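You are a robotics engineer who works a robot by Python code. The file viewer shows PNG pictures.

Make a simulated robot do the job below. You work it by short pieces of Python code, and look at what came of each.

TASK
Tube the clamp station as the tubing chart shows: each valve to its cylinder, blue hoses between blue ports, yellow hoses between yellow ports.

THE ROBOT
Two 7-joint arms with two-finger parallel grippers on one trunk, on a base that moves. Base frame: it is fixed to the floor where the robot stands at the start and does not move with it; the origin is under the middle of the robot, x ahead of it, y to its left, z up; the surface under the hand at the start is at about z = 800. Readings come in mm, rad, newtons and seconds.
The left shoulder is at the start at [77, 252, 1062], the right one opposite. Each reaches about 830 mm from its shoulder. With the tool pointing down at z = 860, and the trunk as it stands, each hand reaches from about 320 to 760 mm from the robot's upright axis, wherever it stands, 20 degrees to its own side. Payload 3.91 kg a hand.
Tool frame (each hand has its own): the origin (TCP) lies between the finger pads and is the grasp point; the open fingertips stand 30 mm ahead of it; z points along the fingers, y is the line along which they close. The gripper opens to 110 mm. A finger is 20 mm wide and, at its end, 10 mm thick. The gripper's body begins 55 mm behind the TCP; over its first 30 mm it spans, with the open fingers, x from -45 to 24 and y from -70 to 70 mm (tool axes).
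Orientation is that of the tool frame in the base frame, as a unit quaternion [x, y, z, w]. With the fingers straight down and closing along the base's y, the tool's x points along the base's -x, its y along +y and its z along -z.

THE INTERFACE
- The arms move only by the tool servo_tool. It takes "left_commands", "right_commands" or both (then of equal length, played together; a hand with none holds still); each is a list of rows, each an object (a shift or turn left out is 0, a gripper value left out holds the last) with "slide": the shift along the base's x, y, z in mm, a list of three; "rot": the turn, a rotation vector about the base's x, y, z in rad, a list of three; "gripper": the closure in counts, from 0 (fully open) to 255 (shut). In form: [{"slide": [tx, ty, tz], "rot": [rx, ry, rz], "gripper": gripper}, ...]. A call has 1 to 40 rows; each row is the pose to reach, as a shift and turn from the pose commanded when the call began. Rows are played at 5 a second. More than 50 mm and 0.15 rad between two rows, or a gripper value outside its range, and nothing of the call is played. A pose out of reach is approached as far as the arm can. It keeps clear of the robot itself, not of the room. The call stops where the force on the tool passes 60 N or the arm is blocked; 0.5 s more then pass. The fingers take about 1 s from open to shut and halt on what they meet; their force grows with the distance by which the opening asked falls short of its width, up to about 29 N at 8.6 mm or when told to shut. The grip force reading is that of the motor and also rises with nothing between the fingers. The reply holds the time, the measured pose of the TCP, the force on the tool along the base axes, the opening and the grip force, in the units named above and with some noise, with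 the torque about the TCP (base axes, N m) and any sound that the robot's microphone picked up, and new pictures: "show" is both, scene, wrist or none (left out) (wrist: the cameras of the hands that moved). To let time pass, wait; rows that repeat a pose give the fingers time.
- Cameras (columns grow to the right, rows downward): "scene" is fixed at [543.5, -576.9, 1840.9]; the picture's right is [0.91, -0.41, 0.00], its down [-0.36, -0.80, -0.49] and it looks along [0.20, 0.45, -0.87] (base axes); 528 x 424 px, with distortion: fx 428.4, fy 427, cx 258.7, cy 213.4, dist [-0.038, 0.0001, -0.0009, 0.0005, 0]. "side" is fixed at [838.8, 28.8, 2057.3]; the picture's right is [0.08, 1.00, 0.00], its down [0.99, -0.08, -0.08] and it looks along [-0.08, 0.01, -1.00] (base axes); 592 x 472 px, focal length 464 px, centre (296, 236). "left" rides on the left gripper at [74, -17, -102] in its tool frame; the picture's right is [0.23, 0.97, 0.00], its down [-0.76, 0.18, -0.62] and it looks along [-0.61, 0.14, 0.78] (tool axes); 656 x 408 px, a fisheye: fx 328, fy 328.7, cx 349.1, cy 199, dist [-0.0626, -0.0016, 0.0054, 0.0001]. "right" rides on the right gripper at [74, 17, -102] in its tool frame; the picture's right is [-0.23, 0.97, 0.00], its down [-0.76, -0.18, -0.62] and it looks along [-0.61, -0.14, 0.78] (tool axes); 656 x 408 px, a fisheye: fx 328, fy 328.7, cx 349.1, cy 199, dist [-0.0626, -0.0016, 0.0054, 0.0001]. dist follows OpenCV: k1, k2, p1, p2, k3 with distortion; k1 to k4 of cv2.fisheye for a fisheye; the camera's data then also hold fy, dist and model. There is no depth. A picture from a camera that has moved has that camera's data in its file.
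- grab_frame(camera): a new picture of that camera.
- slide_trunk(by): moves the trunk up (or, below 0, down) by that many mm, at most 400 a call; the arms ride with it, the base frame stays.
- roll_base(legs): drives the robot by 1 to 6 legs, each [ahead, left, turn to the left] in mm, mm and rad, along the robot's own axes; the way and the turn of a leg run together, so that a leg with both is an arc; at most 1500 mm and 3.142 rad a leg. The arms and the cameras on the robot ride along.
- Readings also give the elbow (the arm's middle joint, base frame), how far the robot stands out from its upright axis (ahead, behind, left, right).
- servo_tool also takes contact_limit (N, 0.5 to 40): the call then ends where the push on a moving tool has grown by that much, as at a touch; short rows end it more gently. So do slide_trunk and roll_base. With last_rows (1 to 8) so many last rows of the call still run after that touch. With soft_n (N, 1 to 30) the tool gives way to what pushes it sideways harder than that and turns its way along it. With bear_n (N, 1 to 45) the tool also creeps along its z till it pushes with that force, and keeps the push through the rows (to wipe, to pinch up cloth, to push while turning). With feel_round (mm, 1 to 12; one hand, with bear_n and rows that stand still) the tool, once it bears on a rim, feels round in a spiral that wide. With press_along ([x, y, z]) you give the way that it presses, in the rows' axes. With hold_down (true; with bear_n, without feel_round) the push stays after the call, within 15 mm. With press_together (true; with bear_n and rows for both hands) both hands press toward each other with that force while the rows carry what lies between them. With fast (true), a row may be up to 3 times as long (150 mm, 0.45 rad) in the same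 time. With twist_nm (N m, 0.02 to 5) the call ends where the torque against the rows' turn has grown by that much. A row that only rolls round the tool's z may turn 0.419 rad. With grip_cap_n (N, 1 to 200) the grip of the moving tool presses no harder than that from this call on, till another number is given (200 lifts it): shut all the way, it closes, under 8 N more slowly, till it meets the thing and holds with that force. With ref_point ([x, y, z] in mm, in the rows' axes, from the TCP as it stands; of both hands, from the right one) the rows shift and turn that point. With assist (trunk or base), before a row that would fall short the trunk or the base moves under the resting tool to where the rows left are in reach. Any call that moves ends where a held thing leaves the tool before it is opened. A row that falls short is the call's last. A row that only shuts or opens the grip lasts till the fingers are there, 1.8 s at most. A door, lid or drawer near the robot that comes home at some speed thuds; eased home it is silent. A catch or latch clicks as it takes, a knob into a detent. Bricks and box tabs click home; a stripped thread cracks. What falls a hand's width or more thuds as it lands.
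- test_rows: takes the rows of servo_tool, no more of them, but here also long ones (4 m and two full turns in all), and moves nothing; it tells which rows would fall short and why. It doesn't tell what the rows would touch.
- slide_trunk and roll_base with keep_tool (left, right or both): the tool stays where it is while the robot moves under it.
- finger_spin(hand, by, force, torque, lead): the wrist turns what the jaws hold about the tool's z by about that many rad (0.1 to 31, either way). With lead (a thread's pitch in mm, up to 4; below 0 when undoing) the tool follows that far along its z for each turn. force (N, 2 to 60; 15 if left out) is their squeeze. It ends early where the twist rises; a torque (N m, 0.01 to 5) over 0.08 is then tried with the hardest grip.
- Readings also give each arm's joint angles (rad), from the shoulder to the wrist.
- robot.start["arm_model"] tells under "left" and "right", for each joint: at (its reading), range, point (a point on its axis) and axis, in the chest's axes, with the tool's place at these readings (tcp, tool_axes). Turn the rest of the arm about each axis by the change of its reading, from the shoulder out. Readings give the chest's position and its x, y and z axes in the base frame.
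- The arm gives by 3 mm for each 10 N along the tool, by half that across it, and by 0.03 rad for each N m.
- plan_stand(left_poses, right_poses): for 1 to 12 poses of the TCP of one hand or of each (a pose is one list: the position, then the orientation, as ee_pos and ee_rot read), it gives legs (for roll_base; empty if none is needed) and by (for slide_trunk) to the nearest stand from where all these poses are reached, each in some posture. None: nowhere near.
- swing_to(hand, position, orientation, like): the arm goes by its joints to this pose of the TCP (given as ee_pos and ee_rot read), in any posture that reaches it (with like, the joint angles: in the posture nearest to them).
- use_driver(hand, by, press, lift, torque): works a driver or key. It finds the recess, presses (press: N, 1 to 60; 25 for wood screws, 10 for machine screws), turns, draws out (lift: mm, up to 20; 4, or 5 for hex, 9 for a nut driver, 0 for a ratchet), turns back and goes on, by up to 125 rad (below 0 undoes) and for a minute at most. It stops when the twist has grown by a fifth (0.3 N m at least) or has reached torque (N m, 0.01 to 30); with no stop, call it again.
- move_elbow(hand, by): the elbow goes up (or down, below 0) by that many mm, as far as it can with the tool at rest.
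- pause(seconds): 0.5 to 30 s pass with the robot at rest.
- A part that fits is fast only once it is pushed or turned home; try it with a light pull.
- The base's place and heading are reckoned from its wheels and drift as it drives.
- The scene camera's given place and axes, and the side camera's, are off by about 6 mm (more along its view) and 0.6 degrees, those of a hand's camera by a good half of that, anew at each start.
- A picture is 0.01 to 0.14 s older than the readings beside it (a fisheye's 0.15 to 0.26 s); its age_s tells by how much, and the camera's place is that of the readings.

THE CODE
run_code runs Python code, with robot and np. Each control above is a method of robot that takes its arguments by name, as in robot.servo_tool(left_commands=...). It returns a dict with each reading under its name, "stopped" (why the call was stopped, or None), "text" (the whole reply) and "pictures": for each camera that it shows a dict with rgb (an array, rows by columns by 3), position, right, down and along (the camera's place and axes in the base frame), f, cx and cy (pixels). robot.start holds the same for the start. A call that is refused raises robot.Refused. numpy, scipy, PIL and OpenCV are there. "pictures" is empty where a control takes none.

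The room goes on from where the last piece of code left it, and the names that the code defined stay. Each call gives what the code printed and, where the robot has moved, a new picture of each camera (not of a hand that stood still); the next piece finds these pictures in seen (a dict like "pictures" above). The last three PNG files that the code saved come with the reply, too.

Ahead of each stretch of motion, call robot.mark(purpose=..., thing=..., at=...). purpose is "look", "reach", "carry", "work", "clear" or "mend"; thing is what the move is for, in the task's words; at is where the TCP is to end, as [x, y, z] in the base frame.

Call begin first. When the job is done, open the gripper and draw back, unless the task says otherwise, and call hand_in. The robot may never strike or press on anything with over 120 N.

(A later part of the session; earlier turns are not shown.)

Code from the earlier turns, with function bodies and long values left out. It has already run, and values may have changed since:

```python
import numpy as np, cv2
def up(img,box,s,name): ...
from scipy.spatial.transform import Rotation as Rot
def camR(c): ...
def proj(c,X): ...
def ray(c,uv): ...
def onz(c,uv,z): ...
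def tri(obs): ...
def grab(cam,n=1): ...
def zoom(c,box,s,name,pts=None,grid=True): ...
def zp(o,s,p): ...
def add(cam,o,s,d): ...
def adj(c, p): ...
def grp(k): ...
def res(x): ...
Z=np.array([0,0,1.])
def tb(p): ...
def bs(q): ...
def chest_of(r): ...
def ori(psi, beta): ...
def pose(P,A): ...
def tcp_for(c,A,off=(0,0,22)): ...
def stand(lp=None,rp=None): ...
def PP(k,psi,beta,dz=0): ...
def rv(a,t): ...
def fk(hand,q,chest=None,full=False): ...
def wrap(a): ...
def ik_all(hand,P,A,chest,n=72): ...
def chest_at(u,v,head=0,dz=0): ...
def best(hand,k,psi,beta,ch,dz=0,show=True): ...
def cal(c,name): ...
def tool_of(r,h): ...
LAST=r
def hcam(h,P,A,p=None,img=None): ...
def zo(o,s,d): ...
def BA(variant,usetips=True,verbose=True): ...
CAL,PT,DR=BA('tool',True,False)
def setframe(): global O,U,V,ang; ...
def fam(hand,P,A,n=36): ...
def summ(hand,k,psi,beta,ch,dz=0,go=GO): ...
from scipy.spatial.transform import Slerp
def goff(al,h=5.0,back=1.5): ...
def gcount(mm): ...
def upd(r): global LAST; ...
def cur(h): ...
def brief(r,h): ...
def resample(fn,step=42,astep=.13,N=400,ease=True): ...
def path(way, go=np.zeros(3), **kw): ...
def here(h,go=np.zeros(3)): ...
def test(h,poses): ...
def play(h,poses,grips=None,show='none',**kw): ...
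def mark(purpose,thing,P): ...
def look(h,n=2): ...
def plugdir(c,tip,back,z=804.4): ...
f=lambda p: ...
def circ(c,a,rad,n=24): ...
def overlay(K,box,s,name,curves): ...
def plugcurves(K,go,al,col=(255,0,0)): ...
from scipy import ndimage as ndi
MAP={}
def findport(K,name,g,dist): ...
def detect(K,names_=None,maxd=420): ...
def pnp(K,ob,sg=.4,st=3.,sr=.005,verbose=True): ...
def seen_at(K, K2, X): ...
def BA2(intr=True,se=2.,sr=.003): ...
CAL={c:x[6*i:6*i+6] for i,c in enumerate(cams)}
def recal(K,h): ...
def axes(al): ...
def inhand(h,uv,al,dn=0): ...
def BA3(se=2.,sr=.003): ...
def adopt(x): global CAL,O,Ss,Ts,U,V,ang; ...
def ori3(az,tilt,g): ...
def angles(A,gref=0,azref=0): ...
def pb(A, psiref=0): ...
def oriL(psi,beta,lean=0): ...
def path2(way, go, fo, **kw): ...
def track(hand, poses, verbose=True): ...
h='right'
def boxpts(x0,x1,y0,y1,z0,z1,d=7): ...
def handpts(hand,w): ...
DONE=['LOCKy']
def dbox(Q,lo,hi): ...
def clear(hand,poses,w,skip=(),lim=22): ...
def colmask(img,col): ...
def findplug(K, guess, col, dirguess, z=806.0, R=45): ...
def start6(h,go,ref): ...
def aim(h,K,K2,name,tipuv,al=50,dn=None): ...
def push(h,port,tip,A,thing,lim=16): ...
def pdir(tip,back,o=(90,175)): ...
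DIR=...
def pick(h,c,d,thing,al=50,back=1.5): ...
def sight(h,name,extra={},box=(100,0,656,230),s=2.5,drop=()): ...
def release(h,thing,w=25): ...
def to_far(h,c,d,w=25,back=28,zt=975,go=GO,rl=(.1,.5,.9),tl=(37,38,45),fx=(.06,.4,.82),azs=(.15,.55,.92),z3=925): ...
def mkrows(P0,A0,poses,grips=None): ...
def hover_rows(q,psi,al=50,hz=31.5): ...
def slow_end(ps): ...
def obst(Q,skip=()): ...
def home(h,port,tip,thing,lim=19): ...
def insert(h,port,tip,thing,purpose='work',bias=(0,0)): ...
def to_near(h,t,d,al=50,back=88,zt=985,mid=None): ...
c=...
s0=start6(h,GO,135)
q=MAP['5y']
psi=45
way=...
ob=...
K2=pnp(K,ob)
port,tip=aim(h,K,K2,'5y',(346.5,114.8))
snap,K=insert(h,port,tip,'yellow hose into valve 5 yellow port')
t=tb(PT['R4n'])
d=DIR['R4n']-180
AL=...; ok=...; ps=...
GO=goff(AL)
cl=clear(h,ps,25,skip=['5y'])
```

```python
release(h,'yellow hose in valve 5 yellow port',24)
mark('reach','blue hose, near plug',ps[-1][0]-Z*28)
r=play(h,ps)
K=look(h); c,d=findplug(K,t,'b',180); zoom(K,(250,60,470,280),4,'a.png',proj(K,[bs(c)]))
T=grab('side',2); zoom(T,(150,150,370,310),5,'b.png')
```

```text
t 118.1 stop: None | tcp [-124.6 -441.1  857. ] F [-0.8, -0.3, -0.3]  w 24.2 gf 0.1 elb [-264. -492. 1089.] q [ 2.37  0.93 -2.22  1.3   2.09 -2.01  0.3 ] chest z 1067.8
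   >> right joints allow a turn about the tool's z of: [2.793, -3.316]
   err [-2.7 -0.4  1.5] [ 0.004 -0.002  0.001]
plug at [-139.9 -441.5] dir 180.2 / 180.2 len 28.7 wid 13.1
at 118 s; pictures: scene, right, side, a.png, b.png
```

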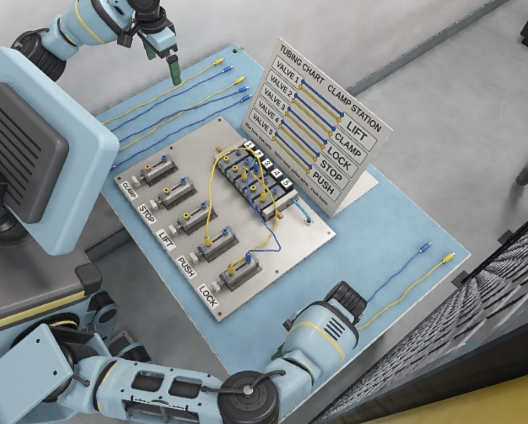

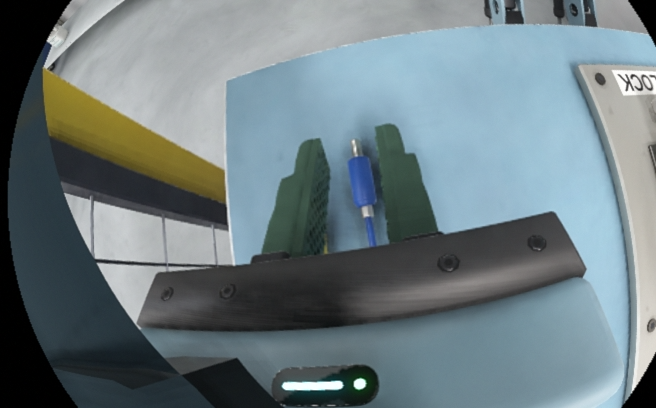

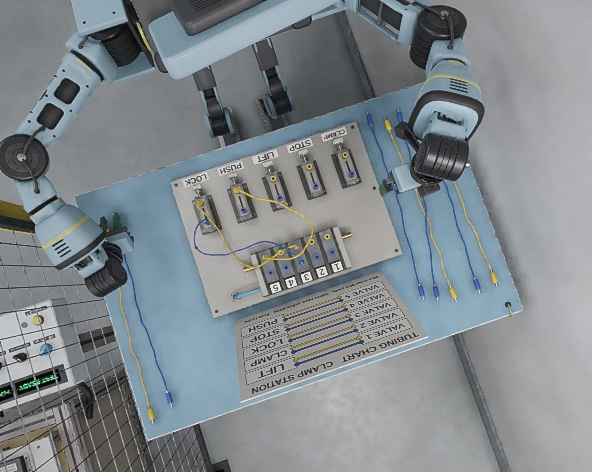

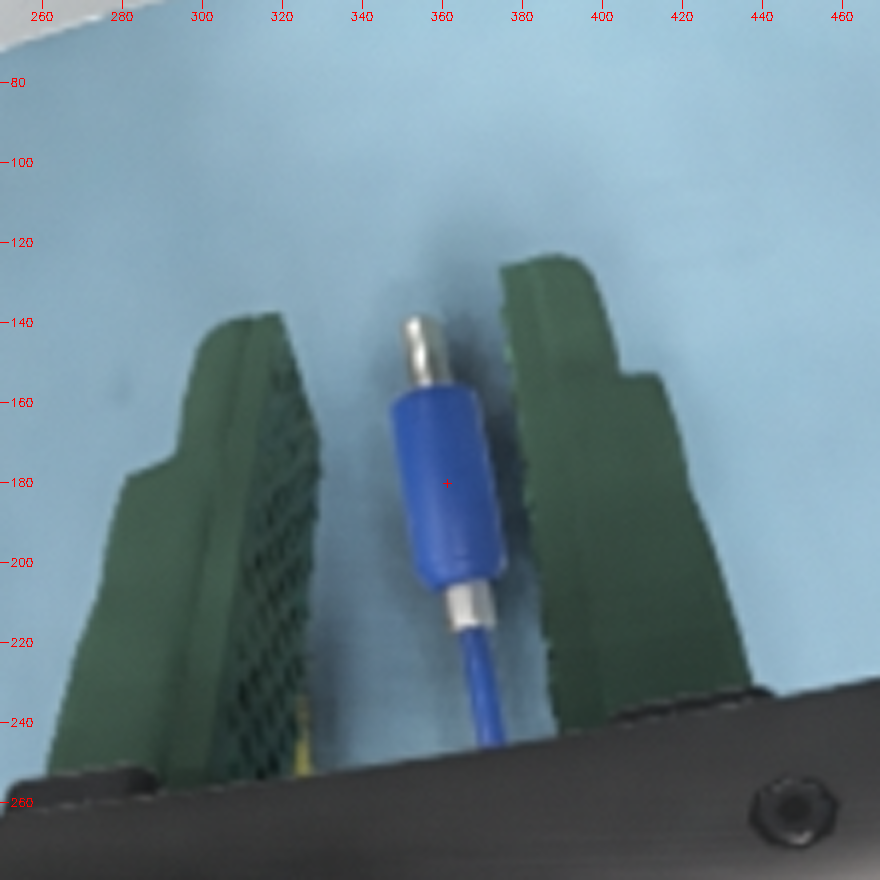

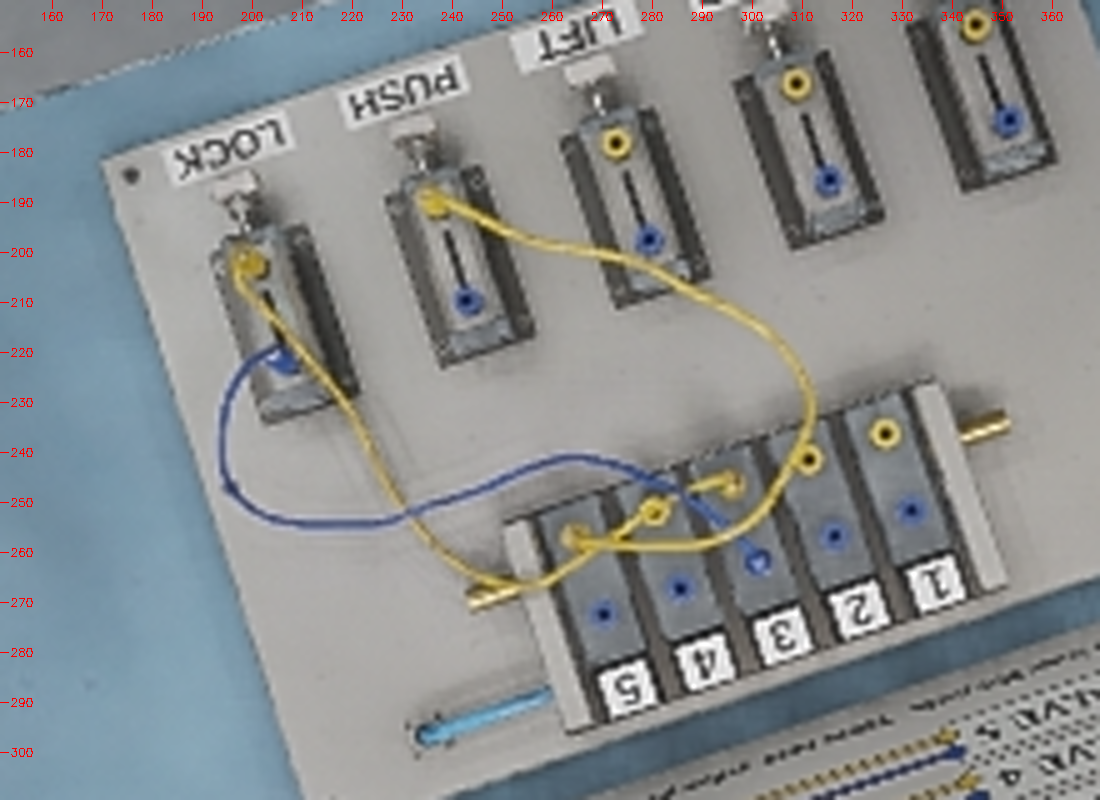

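```python
def pick(h,c,d,thing,al=50,w=None):
    go=goff(al); A=ori3(d,al,180)
    c=bs(np.array(c)); p0,A0=here(h,go); P1=c-A@go; P0=cur(h)[0]; H=p0[2]-c[2]
    sl=Slerp([0,1],Rot.from_matrix([A0,A])); ps=[]
    hs=list(np.linspace(H,5,max(2,int(np.ceil((H-5)/5))+1))[1:])
    for i,z in enumerate(hs):
        f=min(1,(i+1)/max(1,len(hs)-2)); Ai=sl(f).as_matrix(); p=p0+(c-p0)*f; p[2]=c[2]+z; ps.append((p-Ai@go,Ai))
    ps+=[(P1+Z*z,A) for z in (2,0,-2,-4,-6,-5.5)]
    rows=mkrows(P0,A0,ps); rows.append(dict(rows[-1],gripper=255))
    if w: rows[0]['gripper']=gcount(w)
    mark('reach',thing,P1)
    r=upd(robot.servo_tool(**{h+'_commands':rows},contact_limit=3,last_rows=2)); brief(r,h)
    print('grasp at',tb(here(h,go)[0]).round(1))
    K=look(h,1); overlay(K,(310,100,400,220),5,'a.png',plugcurves(K,go-axes(al)[0]*2,al))
    return r
r=pick(h,c,d,'blue hose, near plug',w=20.5)
S=adj(grab('scene',3),CAL['scene']); T=adj(grab('side',3),CAL['side'])
def hose3d(pts_side,col,zr=(805,1080)):
    m=colmask(S['rgb'],col); out=[]
    f=S['rgb'].astype(np.float32); sc=(np.minimum(f[...,0],f[...,1])-f[...,2]) if col=='y' else (f[...,2]-f[...,1])
    for p in pts_side:
        zs=np.arange(*zr,2.); L=np.array([onz(T,p,z)[0] for z in zs]); uv=proj(S,L)
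        v=ndi.map_coordinates(sc,[uv[:,1],uv[:,0]],order=1)
        pk=[i for i in range(1,len(v)-1) if v[i]>=v[i-1] and v[i]>v[i+1] and v[i]>35]
        print(p,[tb(L[i]).round(0).tolist() for i in pk])
hose3d([(250,195.3),(270,200.2),(290,208.5),(305,218),(312,230),(309,243),(300,254),(285,259)],'y')
zoom(S,(170,120,320,290),6,'b.png')
```

```text
t 121.0 stop: None | tcp [-121.7 -440.3  826.5] F [0.1, 0.6, -0.1]  w 11.6 gf 28.8 elb [-255. -485. 1076.] q [ 2.29  0.9  -2.2   1.25  2.07 -1.97  0.26] chest z 1067.8
   >> right joints allow a turn about the tool's z of: [2.793, -3.142]
   >> a touch in row 9; it went on from row 11
grasp at [-139.2 -440.3  805. ]
(250, 195.3) [[-88.0, -73.0, 809.0], [-64.0, -69.0, 933.0], [-60.0, -68.0, 955.0], [-55.0, -67.0, 983.0], [-41.0, -65.0, 1055.0], [-38.0, -65.0, 1069.0]]
(270, 200.2) [[-57.0, -25.0, 815.0], [-36.0, -26.0, 937.0], [-34.0, -26.0, 951.0], [-33.0, -26.0, 959.0], [-30.0, -26.0, 979.0]]
(290, 208.5) [[-16.0, 18.0, 831.0], [-3.0, 14.0, 929.0], [-0.0, 14.0, 945.0]]
(305, 218) [[33.0, 41.0, 943.0], [39.0, 37.0, 997.0]]
(312, 230) [[65.0, 49.0, 923.0], [67.0, 47.0, 951.0]]
(309, 243) [[90.0, 35.0, 871.0], [95.0, 29.0, 961.0]]
(300, 254) [[113.0, 1.0, 967.0]]
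(285, 259) [[110.0, -37.0, 881.0], [113.0, -37.0, 963.0]]
at 121 s; pictures: scene, right, side, a.png, b.png
```

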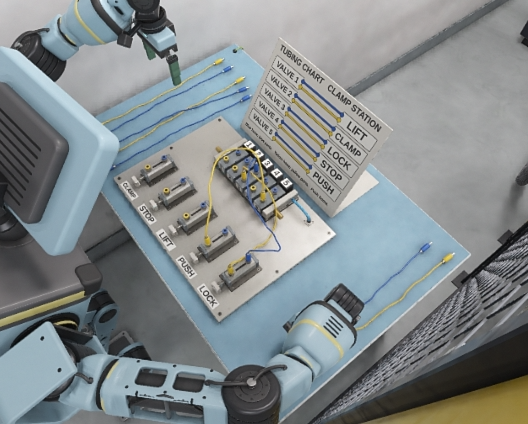

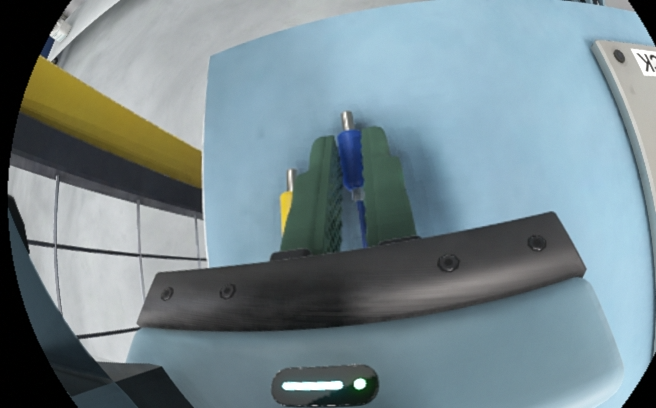

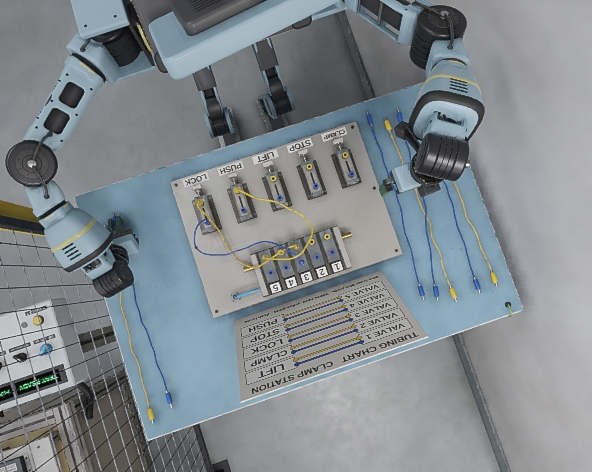

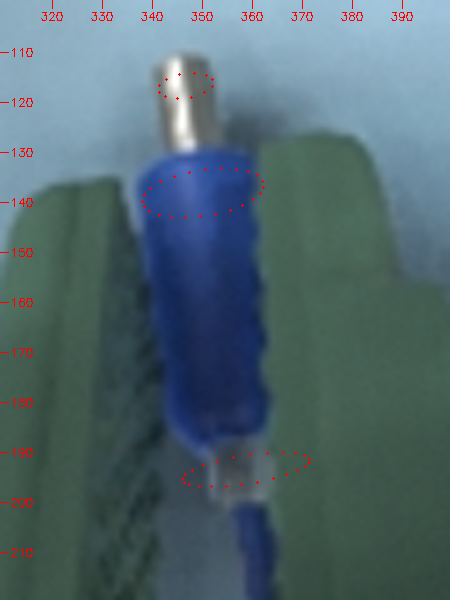

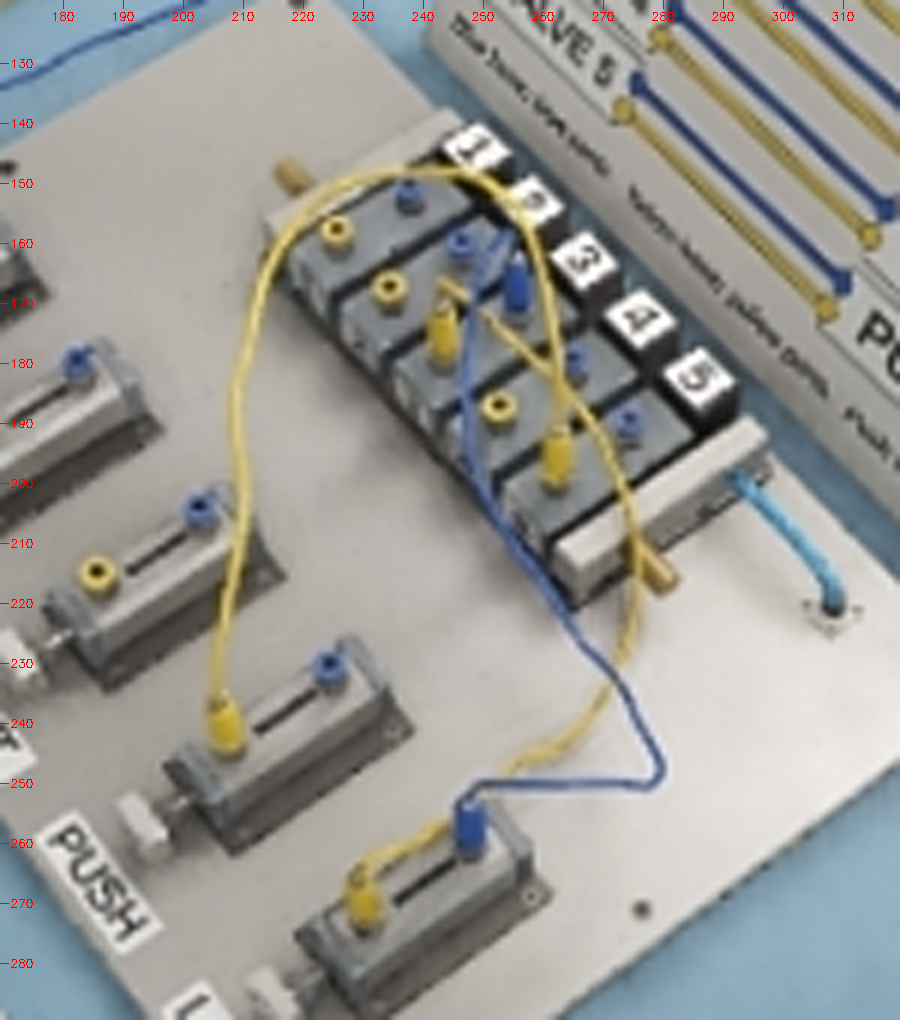

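```python
def seat(name,psi,al=50):
    A=ori(psi,90-al); return (bs(MAP[name])+Z*12-A@goff(al),A)
def scan(h,name,psis,al=50,w=22):
    for psi in psis:
        print(psi,end=' '); P,A=seat(name,psi,al); clear(h,[(P,A)],w,skip=[name],lim=30)
        sols=[s for s in ik_all(h,P,A,chest_of(LAST),36) if s[0][5]<.3 and s[0][2]<0 and s[0][0]>.5]
        print('      ik',len(sols),'mg %.2f'%max([s[1] for s in sols]+[0]),'elbow v',[int(f([abs(tb(s[2])[1]) for s in sols]+[np.nan]*(not sols))) if sols else None for f in (min,max)])
scan(h,'PUSHb',(-55,-40,30,40,50,65,90))
```

```text
-55 clearance {('fing', 'cyl'): (14.9, 0), ('fing', 'ports'): (19.4, 0), ('fing', 'plugs'): (9.2, 0)}
      ik 7 mg 0.34 elbow v [152, 284]
-40 clearance {('fing', 'cyl'): (14.9, 0), ('fing', 'ports'): (19.7, 0), ('fing', 'plugs'): (0.9, 0)}
      ik 7 mg 0.37 elbow v [193, 314]
30 clearance {('fing', 'cyl'): (14.9, 0), ('fing', 'ports'): (22.2, 0), ('fing', 'plugs'): (2.6, 0), ('body', 'plugs'): (28.3, 0)}
      ik 13 mg 0.22 elbow v [264, 472]
40 clearance {('fing', 'cyl'): (14.9, 0), ('fing', 'ports'): (19.7, 0), ('fing', 'plugs'): (0.9, 0), ('body', 'plugs'): (25.2, 0)}
      ik 13 mg 0.26 elbow v [286, 485]
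50 clearance {('fing', 'cyl'): (14.9, 0), ('fing', 'ports'): (19.0, 0), ('fing', 'plugs'): (6.4, 0), ('body', 'plugs'): (24.3, 0)}
      ik 12 mg 0.31 elbow v [304, 493]
65 clearance {('fing', 'cyl'): (14.9, 0), ('fing', 'ports'): (21.6, 0), ('fing', 'plugs'): (14.0, 0), ('body', 'plugs'): (25.7, 0), ('cam', 'plugs'): (24.2, 0)}
      ik 13 mg 0.43 elbow v [321, 496]
90 clearance {('fing', 'cyl'): (14.9, 0), ('fing', 'ports'): (26.7, 0), ('fing', 'plugs'): (20.2, 0)}
      ik 12 mg 0.67 elbow v [326, 480]
at 121 s; pictures: none, as the robot has not moved
```

```python
s0=start6(h,GO,0); q=MAP['PUSHb']; psi=65
way=[s0,[s0[0]-8,s0[1]+2,842,0,-46,0],[-175,-385,925,8,-22,0],[-125,-250,995,35,12,0],[q[0]-4,q[1]-18,q[2]+105,psi-3,35,0]]+hover_rows(q,psi,hz=33)
ps=slow_end(path2(way,GO,oriL)); track(h,ps); ok=test(h,ps); cl=clear(h,ps+[(ps[-1][0]-Z*20,ps[-1][1])],22,skip=['PUSHb'])
```

```text
0: elb [-262. -492. 1103.] mg 0.08 jump 0.15 q [ 2.4  0.9 -2.3  1.3  2.1 -1.9  0.3]
3: elb [-346. -537. 1142.] mg 0.14 jump 0.15 q [ 2.8  1.1 -2.3  1.8  2.  -1.9  0.5]
6: elb [-359. -544. 1138.] mg 0.16 jump 0.09 q [ 2.8  1.2 -2.   2.1  2.  -1.8  0.6]
9: elb [-336. -534. 1138.] mg 0.30 jump 0.09 q [ 2.7  1.1 -1.7  2.2  1.9 -1.6  0.5]
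12: elb [-297. -517. 1115.] mg 0.36 jump 0.09 q [ 2.4  1.1 -1.5  2.2  1.8 -1.4  0.3]
15: elb [-261. -495. 1068.] mg 0.44 jump 0.13 q [ 2.2  0.9 -1.4  2.1  1.7 -1.1  0. ]
18: elb [-264. -497. 1054.] mg 0.42 jump 0.01 q [ 2.1  1.  -1.5  2.1  1.6 -0.9  0. ]
test 19 every row is in reach
clearance {('fing', 'table'): (21.3, 0), ('fing', 'plugs'): (14.0, 19), ('fing', 'cyl'): (15.9, 19)}
at 121 s; pictures: scene, side
```

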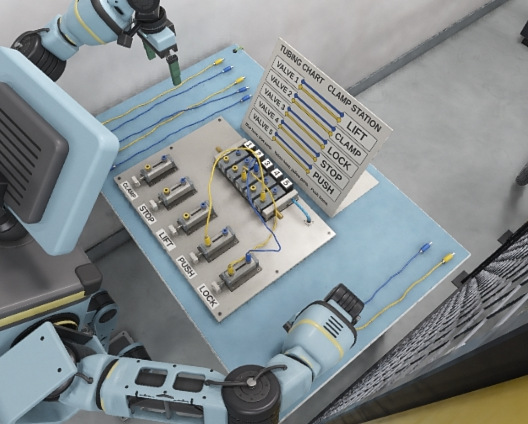

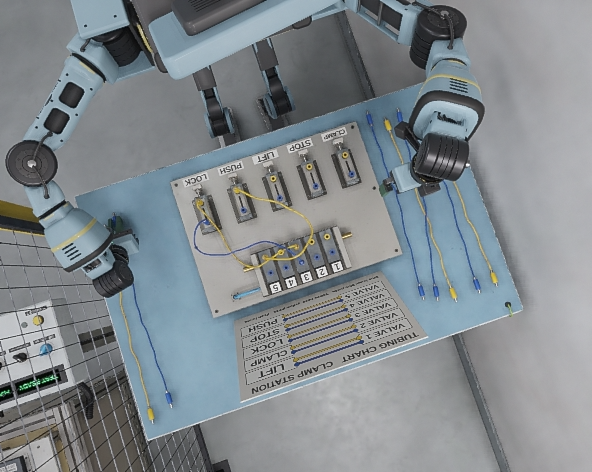

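```python
mark('carry','blue hose to PUSH blue port',ps[-1][0]-Z*20)
r=play(h,ps); K,K2,ob=sight(h,'PUSHb')
```

```text
t 125.1 stop: None | tcp [ -56.3 -119.9  913.9] F [-0.2, 0.2, -0.8]  w 11.6 gf 29.2 elb [-263. -495. 1069.] q [ 2.22  0.96 -1.64  2.09  1.6  -0.85  0.01] chest z 1065.7
   >> right joints allow a turn about the tool's z of: [2.967, -2.967]
   err [ 0.8 -0.3  0.6] [-0.002 -0.     0.   ]
pnp shift [4.78 1.34 0.53] rot [ 0.0068  0.0219 -0.0004] {'STOPb': [1.0, -9.0], 'LIFTy': [-0.2, 1.1], 'PUSHb': [-0.1, -0.0]}
at 125 s; pictures: scene, right, side, b.png, a.png
```

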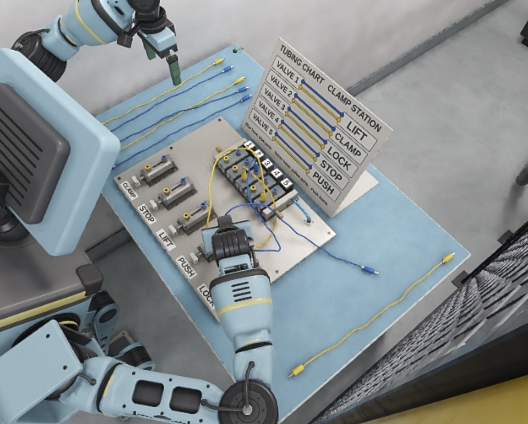

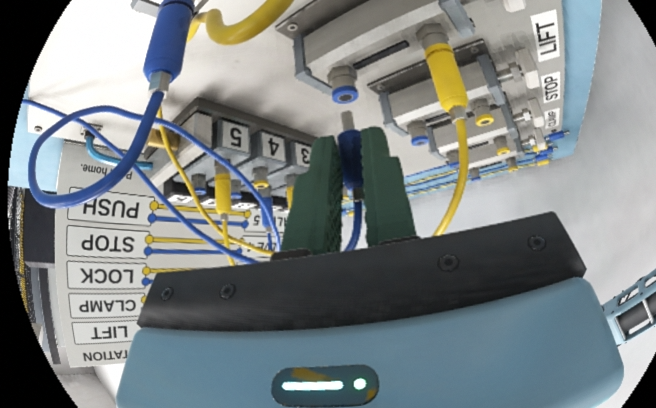

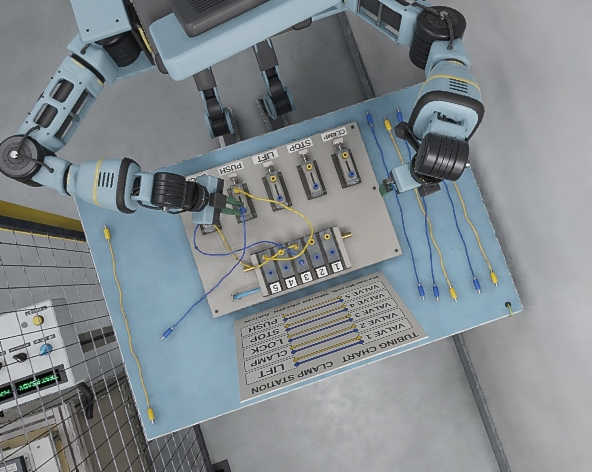

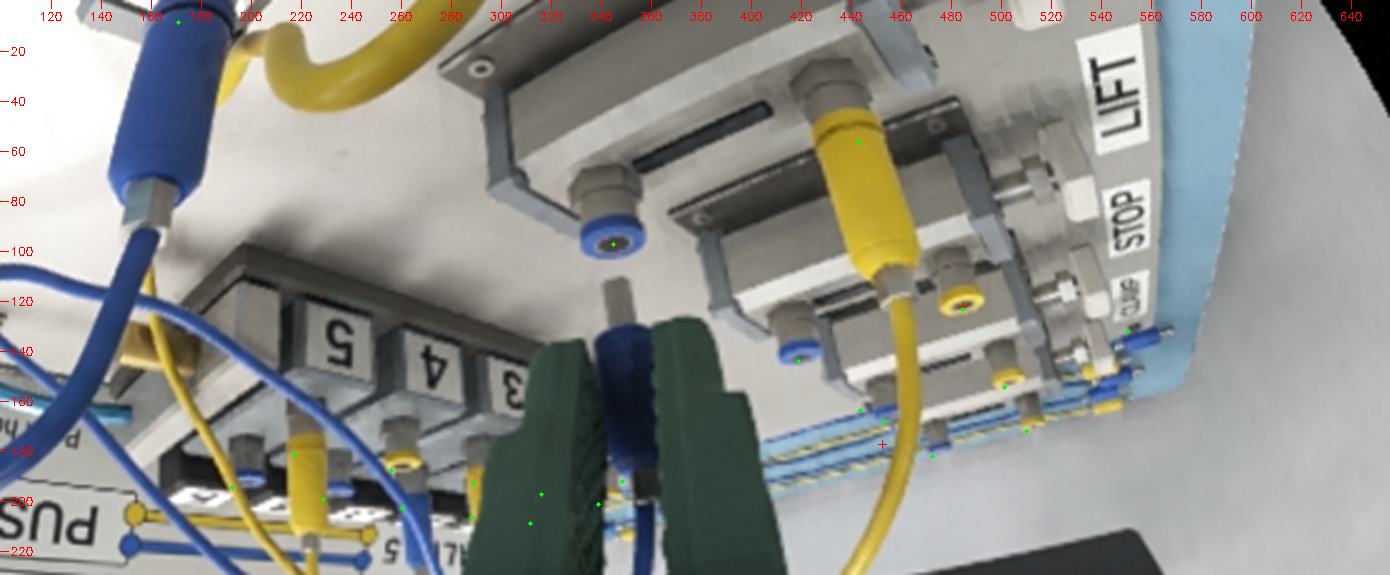

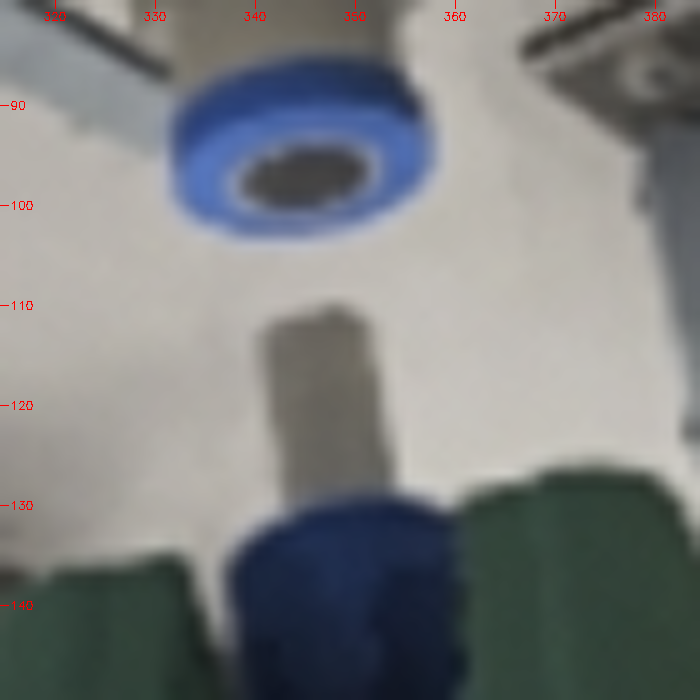

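```python
ob.pop('STOPb'); ob.update(zo((100,0),2.5,{'LIFTb':(801,353),'4y':(403,463),'STOPy':(1009,380),'5b':(250,482)})); K2=pnp(K,ob)
port,tip=aim(h,K,K2,'PUSHb',(346.2,112.9))
_detect=detect
def detect(K,names_=None,maxd=300):
    out=_detect(K,names_,maxd)
    return {k:p for k,p in out.items() if np.linalg.norm(proj(K,bs(MAP[k]))[0]-p)<2+5.5*328/np.linalg.norm(bs(MAP[k])-K['position'])}
if np.abs(tb(K2['position'])-tb(K['position'])).max()<4:
    snap,K=insert(h,port,tip,'blue hose into PUSH blue port')
    T=adj(grab('side',4),CAL['side']); c,d=findplug(T,tb(onz(T,(167,333),806)[0]),'b',-50); zoom(T,(140,190,310,370),5,'b.png',proj(T,bs(c)))
```

```text
pnp shift [-1.07 -0.91  2.1 ] rot [-0.0029 -0.0018  0.0012] {'LIFTy': [-0.2, -0.9], 'PUSHb': [0.1, 0.1], 'LIFTb': [0.1, 1.2], '4y': [0.3, 0.2], 'STOPy': [0.0, 0.0], '5b': [-0.7, -0.4]}
tip in tool [11.4   0.   47.95] tip - port [ 0.29 -0.87  9.54]
t 127.3 stop: stopped in row 7 (right hand): the force on the tool changed by as much as was asked; the commanded pose now lies on the row's line, as far along as the tool got | tcp [ -57.8 -118.6  901.9] F [-2.3, 0.7, 1.5]  w 11.6 gf 29.0 elb [-262. -497. 1061.] q [ 2.18  0.96 -1.64  2.09  1.57 -0.82  0.01] chest z 1065.7
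   >> right joints allow a turn about the tool's z of: [2.967, -2.967]
   >> stopped in row 7 (right hand): the force on the tool changed by as much as was asked; the commanded pose now lies on the row's line, as far along as the tool got
tip - port [-1.21  0.92 -2.24]
SNAP False
plug at [ 192.6 -396.7] dir -62.9 / -62.9 len 25.9 wid 12.2
at 127 s; pictures: scene, right, side, a.png, b.png
```

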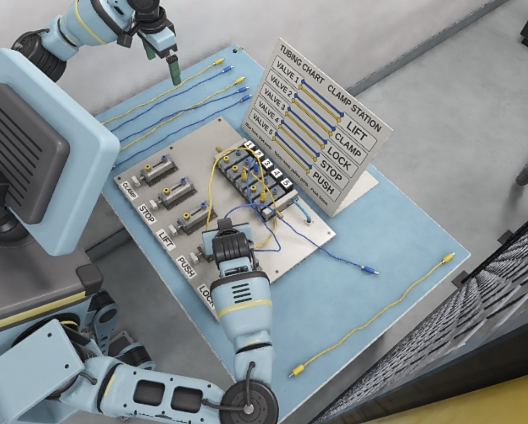

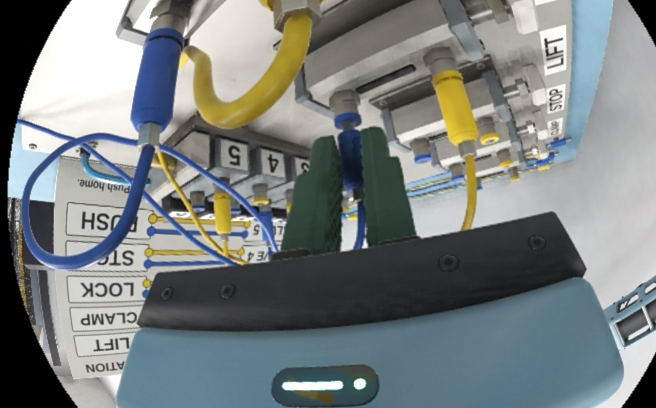

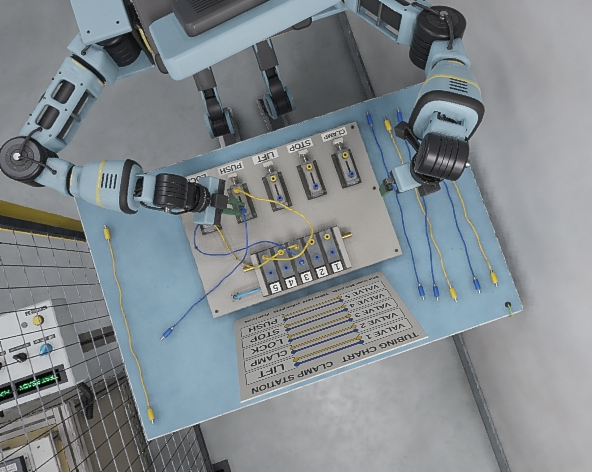

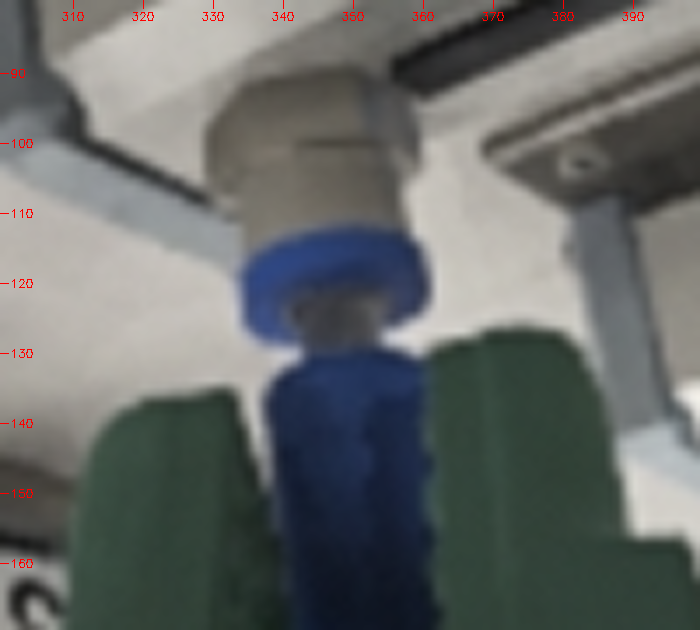

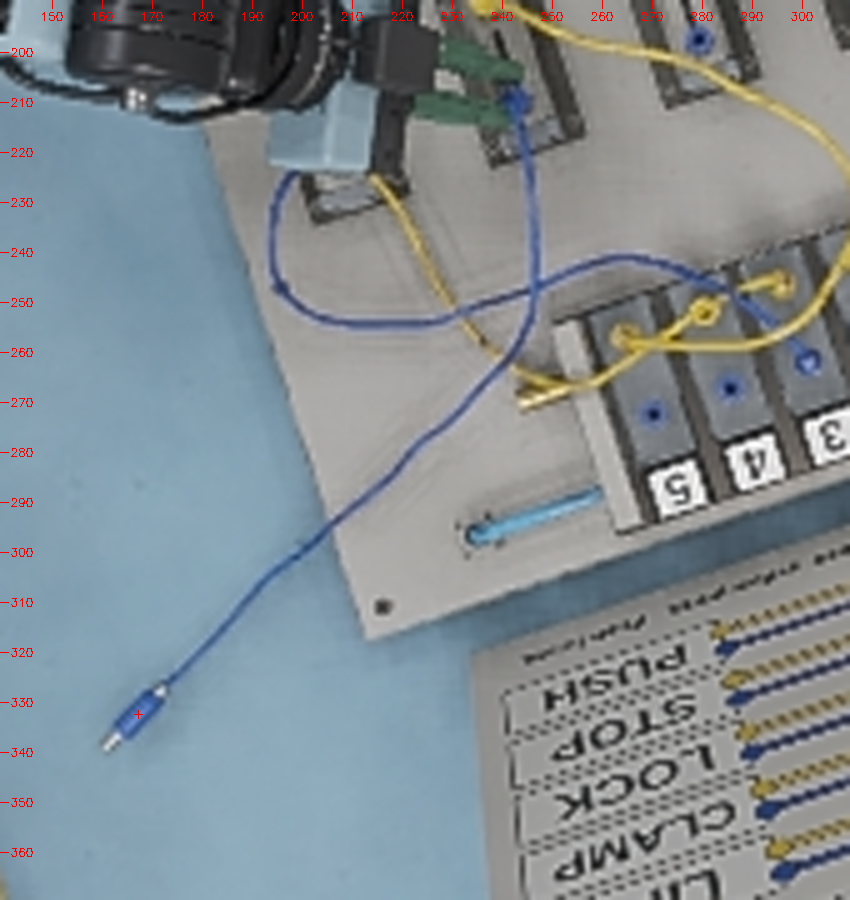

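```python
snap=home(h,port,tip,'blue hose into PUSH blue port'); K=look(h,2); zoom(K,(300,80,400,170),7,'a.png'); print(snap)
far,fd=c,d
if snap:
    DONE.append('PUSHb')
    ps=to_far(h,far,fd,zt=1000,z3=945,back=40,azs=(.15,.55,.92),tl=(35,30,42)); track(h,ps); ok=test(h,ps); cl=clear(h,ps,24,skip=['PUSHb'])
```

```text
t 129.1 stop: stopped in row 6 (right hand): the force on the tool changed by as much as was asked; the commanded pose now lies on the row's line, as far along as the tool got | tcp [ -57.1 -118.8  894.8] F [-2.4, 1.3, 2.4]  w 11.6 gf 29.2 elb [-266. -495. 1056.] q [ 2.16  0.96 -1.64  2.09  1.55 -0.81  0.  ] chest z 1065.6
   >> right joints allow a turn about the tool's z of: [2.967, -2.967]
   >> heard: snap
   >> stopped in row 6 (right hand): the force on the tool changed by as much as was asked; the commanded pose now lies on the row's line, as far along as the tool got
tip - port [-0.36  0.84 -9.26]
True
0: elb [-276. -506. 1058.] mg 0.40 jump 0.06 q [ 2.2  1.  -1.6  2.1  1.6 -0.9 -0. ]
3: elb [-269. -498. 1087.] mg 0.39 jump 0.11 q [ 2.3  1.  -1.4  2.1  1.5 -1.2  0.1]
6: elb [-252. -482. 1099.] mg 0.52 jump 0.13 q [ 2.3  0.9 -1.4  2.   1.4 -1.5 -0.2]
9: elb [-235. -463. 1104.] mg 0.38 jump 0.14 q [ 2.3  0.8 -1.4  1.8  1.3 -1.6 -0.6]
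12: elb [-212. -437. 1088.] mg 0.30 jump 0.13 q [ 2.2  0.7 -1.4  1.6  1.  -1.7 -1. ]
15: elb [-186. -398. 1056.] mg 0.34 jump 0.13 q [ 2.1  0.6 -1.5  1.2  0.8 -1.7 -1.4]
18: elb [-168. -355. 1027.] mg 0.56 jump 0.08 q [ 2.1  0.4 -1.7  0.9  0.7 -1.4 -1.5]
test 19 every row is in reach
clearance {('fing', 'plugs'): (17.1, 0)}
at 129 s; pictures: scene, right, side, a.png
```

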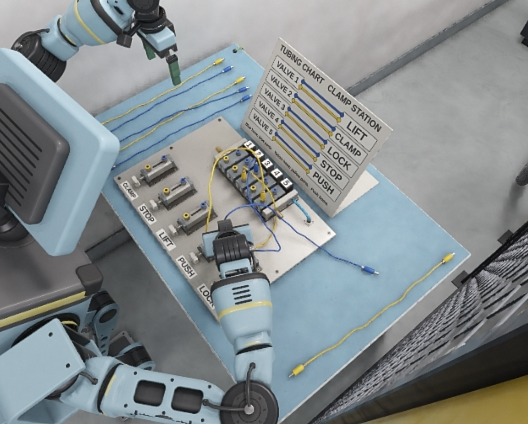

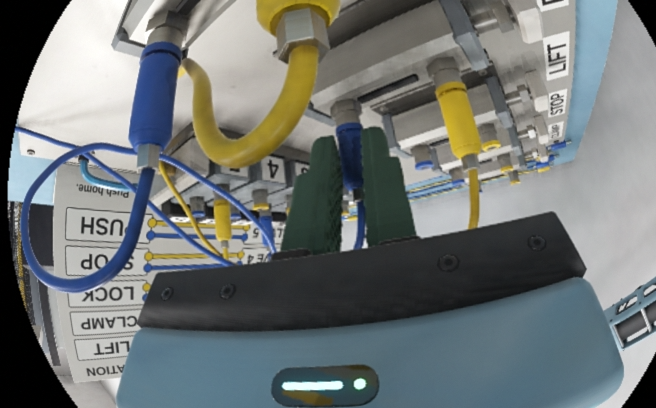

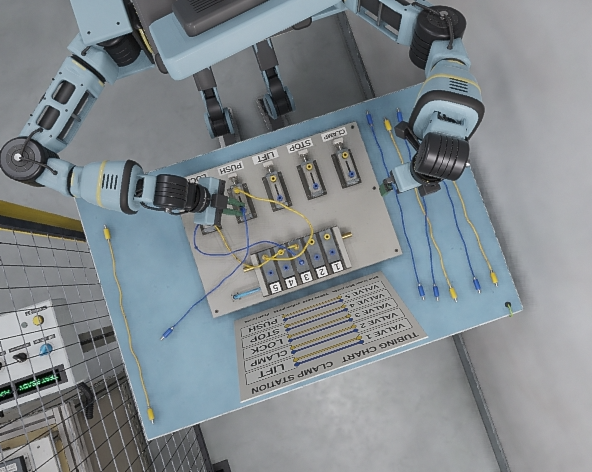

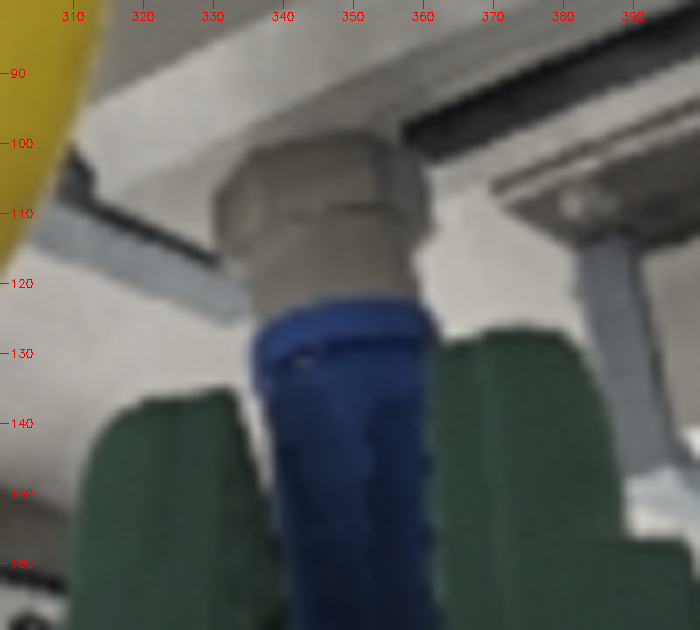

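```python
release(h,'blue hose in PUSH blue port',25)
mark('reach','blue hose, far plug',ps[-1][0]-Z*28)
r=play(h,ps)
K=look(h); c,d=findplug(K,far,'b',fd); zoom(K,(250,60,470,280),4,'a.png',proj(K,[bs(c)]))
scan(h,'5b',(45,60,75,90,100))
```

```text
t 134.1 stop: None | tcp [ 183.7 -379.   854.1] F [-0.3, 0.6, 1.1]  w 25.4 gf 0.1 elb [-164. -345. 1061.] q [ 2.21  0.4  -2.07  0.88  1.02 -1.34 -1.36] chest z 1065.2
   >> right joints allow a turn about the tool's z of: [4.538, -1.571]
   err [-1.4  1.8 -1.4] [-0.005  0.004  0.003]
plug at [ 192.9 -395.6] dir -62.4 / -62.4 len 28.7 wid 12.5
45 clearance {('fing', 'valves'): (10.6, 0), ('fing', 'coils'): (11.3, 0), ('fing', 'supply'): (26.2, 0), ('fing', 'ports'): (11.9, 0), ('fing', 'plugs'): (-4.9, 0)}
      ik 15 mg 0.97 elbow v [196, 403]
60 clearance {('fing', 'valves'): (10.6, 0), ('fing', 'coils'): (8.2, 0), ('fing', 'supply'): (27.3, 0), ('fing', 'ports'): (11.1, 0), ('fing', 'plugs'): (1.4, 0)}
      ik 13 mg 0.97 elbow v [246, 397]
75 clearance {('fing', 'valves'): (10.6, 0), ('fing', 'coils'): (5.0, 0), ('fing', 'supply'): (29.3, 0), ('fing', 'ports'): (12.6, 0), ('fing', 'plugs'): (5.6, 0)}
      ik 13 mg 0.87 elbow v [254, 376]
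90 clearance {('fing', 'valves'): (10.6, 0), ('fing', 'coils'): (2.0, 0), ('fing', 'ports'): (15.3, 0), ('fing', 'plugs'): (9.1, 0)}
      ik 12 mg 0.67 elbow v [250, 333]
100 clearance {('fing', 'valves'): (10.6, 0), ('fing', 'coils'): (0.6, 0), ('fing', 'ports'): (16.8, 0), ('fing', 'plugs'): (13.2, 0)}
      ik 12 mg 0.42 elbow v [240, 276]
at 134 s; pictures: scene, right, side, a.png
```

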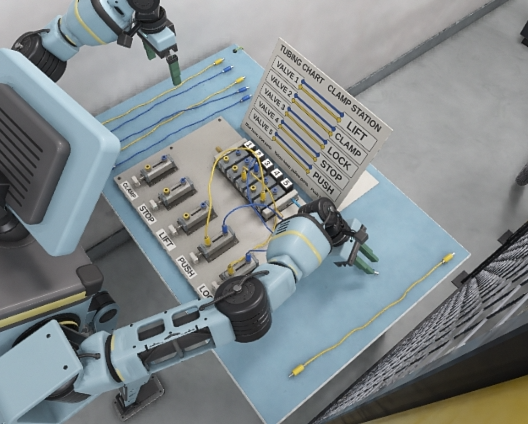

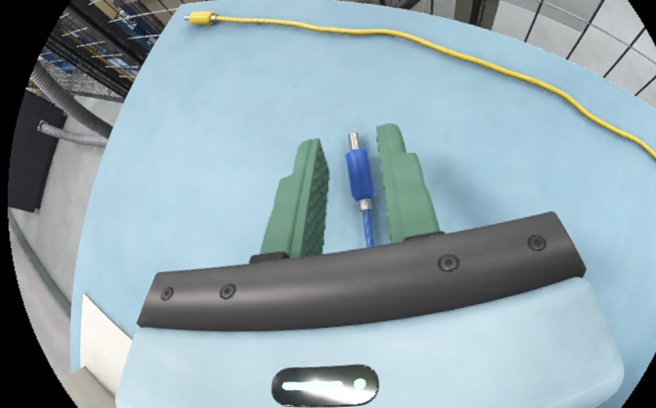

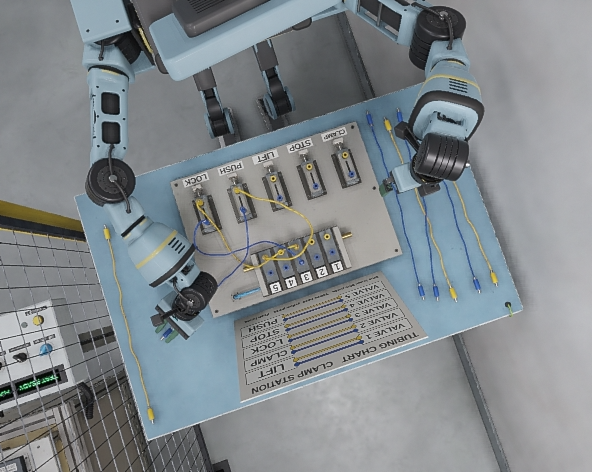

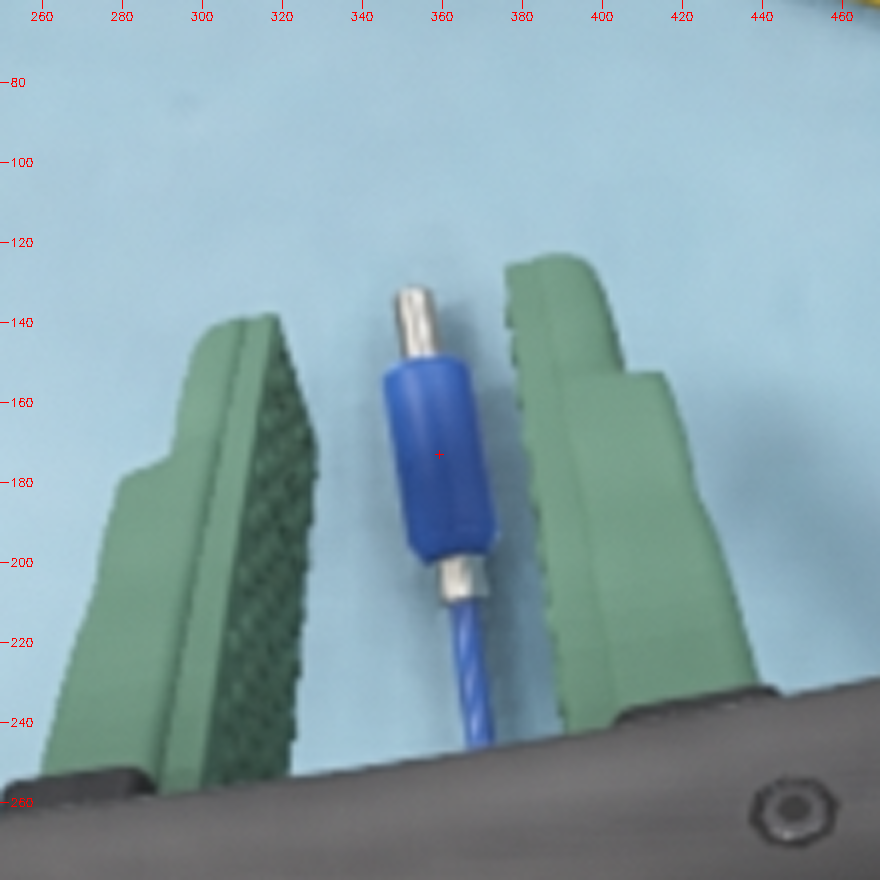

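```python
r=pick(h,c,d,'blue hose, far plug')
s0=start6(h,GO,120); q=MAP['5b']; psi=80
way=[s0,[s0[0]-5,s0[1]+5,845,s0[3]-2,-45,0],[125,-310,930,102,-12,0],[112,-190,955,88,24,0],[q[0]-2,q[1]-14,q[2]+62,psi+1,38,0]]+hover_rows(q,psi)
ps=slow_end(path2(way,GO,oriL)); ok=test(h,ps); cl=clear(h,ps+[(ps[-1][0]-Z*20,ps[-1][1])],22,skip=['5b'])
if ok and 10<LAST[h+'_grip_width']<13 and all(v[0]>2 for v in cl.values()):
    mark('carry','blue hose to valve 5 blue port',ps[-1][0]-Z*20)
    r=play(h,ps); K,K2,ob=sight(h,'5b')
```

```text
t 137.2 stop: None | tcp [ 186.3 -382.4  827.5] F [-1.3, -0.3, 0.3]  w 11.7 gf 29.5 elb [-161. -339. 1046.] q [ 2.16  0.38 -2.09  0.83  1.03 -1.27 -1.35] chest z 1065.8
   >> right joints allow a turn about the tool's z of: [4.538, -1.571]
   >> a touch in row 10; it went on from row 11
grasp at [ 194.5 -397.9  806. ]
test 17 every row is in reach
clearance {('fing', 'table'): (21.6, 0), ('fing', 'plugs'): (6.4, 17), ('fing', 'coils'): (3.9, 17), ('fing', 'valves'): (10.1, 17), ('fing', 'ports'): (13.5, 17)}
t 140.9 stop: None | tcp [ 127.  -105.3  914.9] F [-0.3, -0.3, 0.1]  w 11.7 gf 28.8 elb [-174. -361. 1034.] q [ 2.04  0.46 -1.36  1.02  1.95 -1.21 -0.92] chest z 1071.2
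   >> right joints allow a turn about the tool's z of: [4.189, -2.094]
   err [ 0.8  0.  -0.6] [-0.002  0.002  0.005]
pnp shift [-0.18  0.23  0.32] rot [-0.0002  0.0001  0.    ] {'5b': [0.0, 0.0]}
at 141 s; pictures: scene, right, side, b.png, a.png
```

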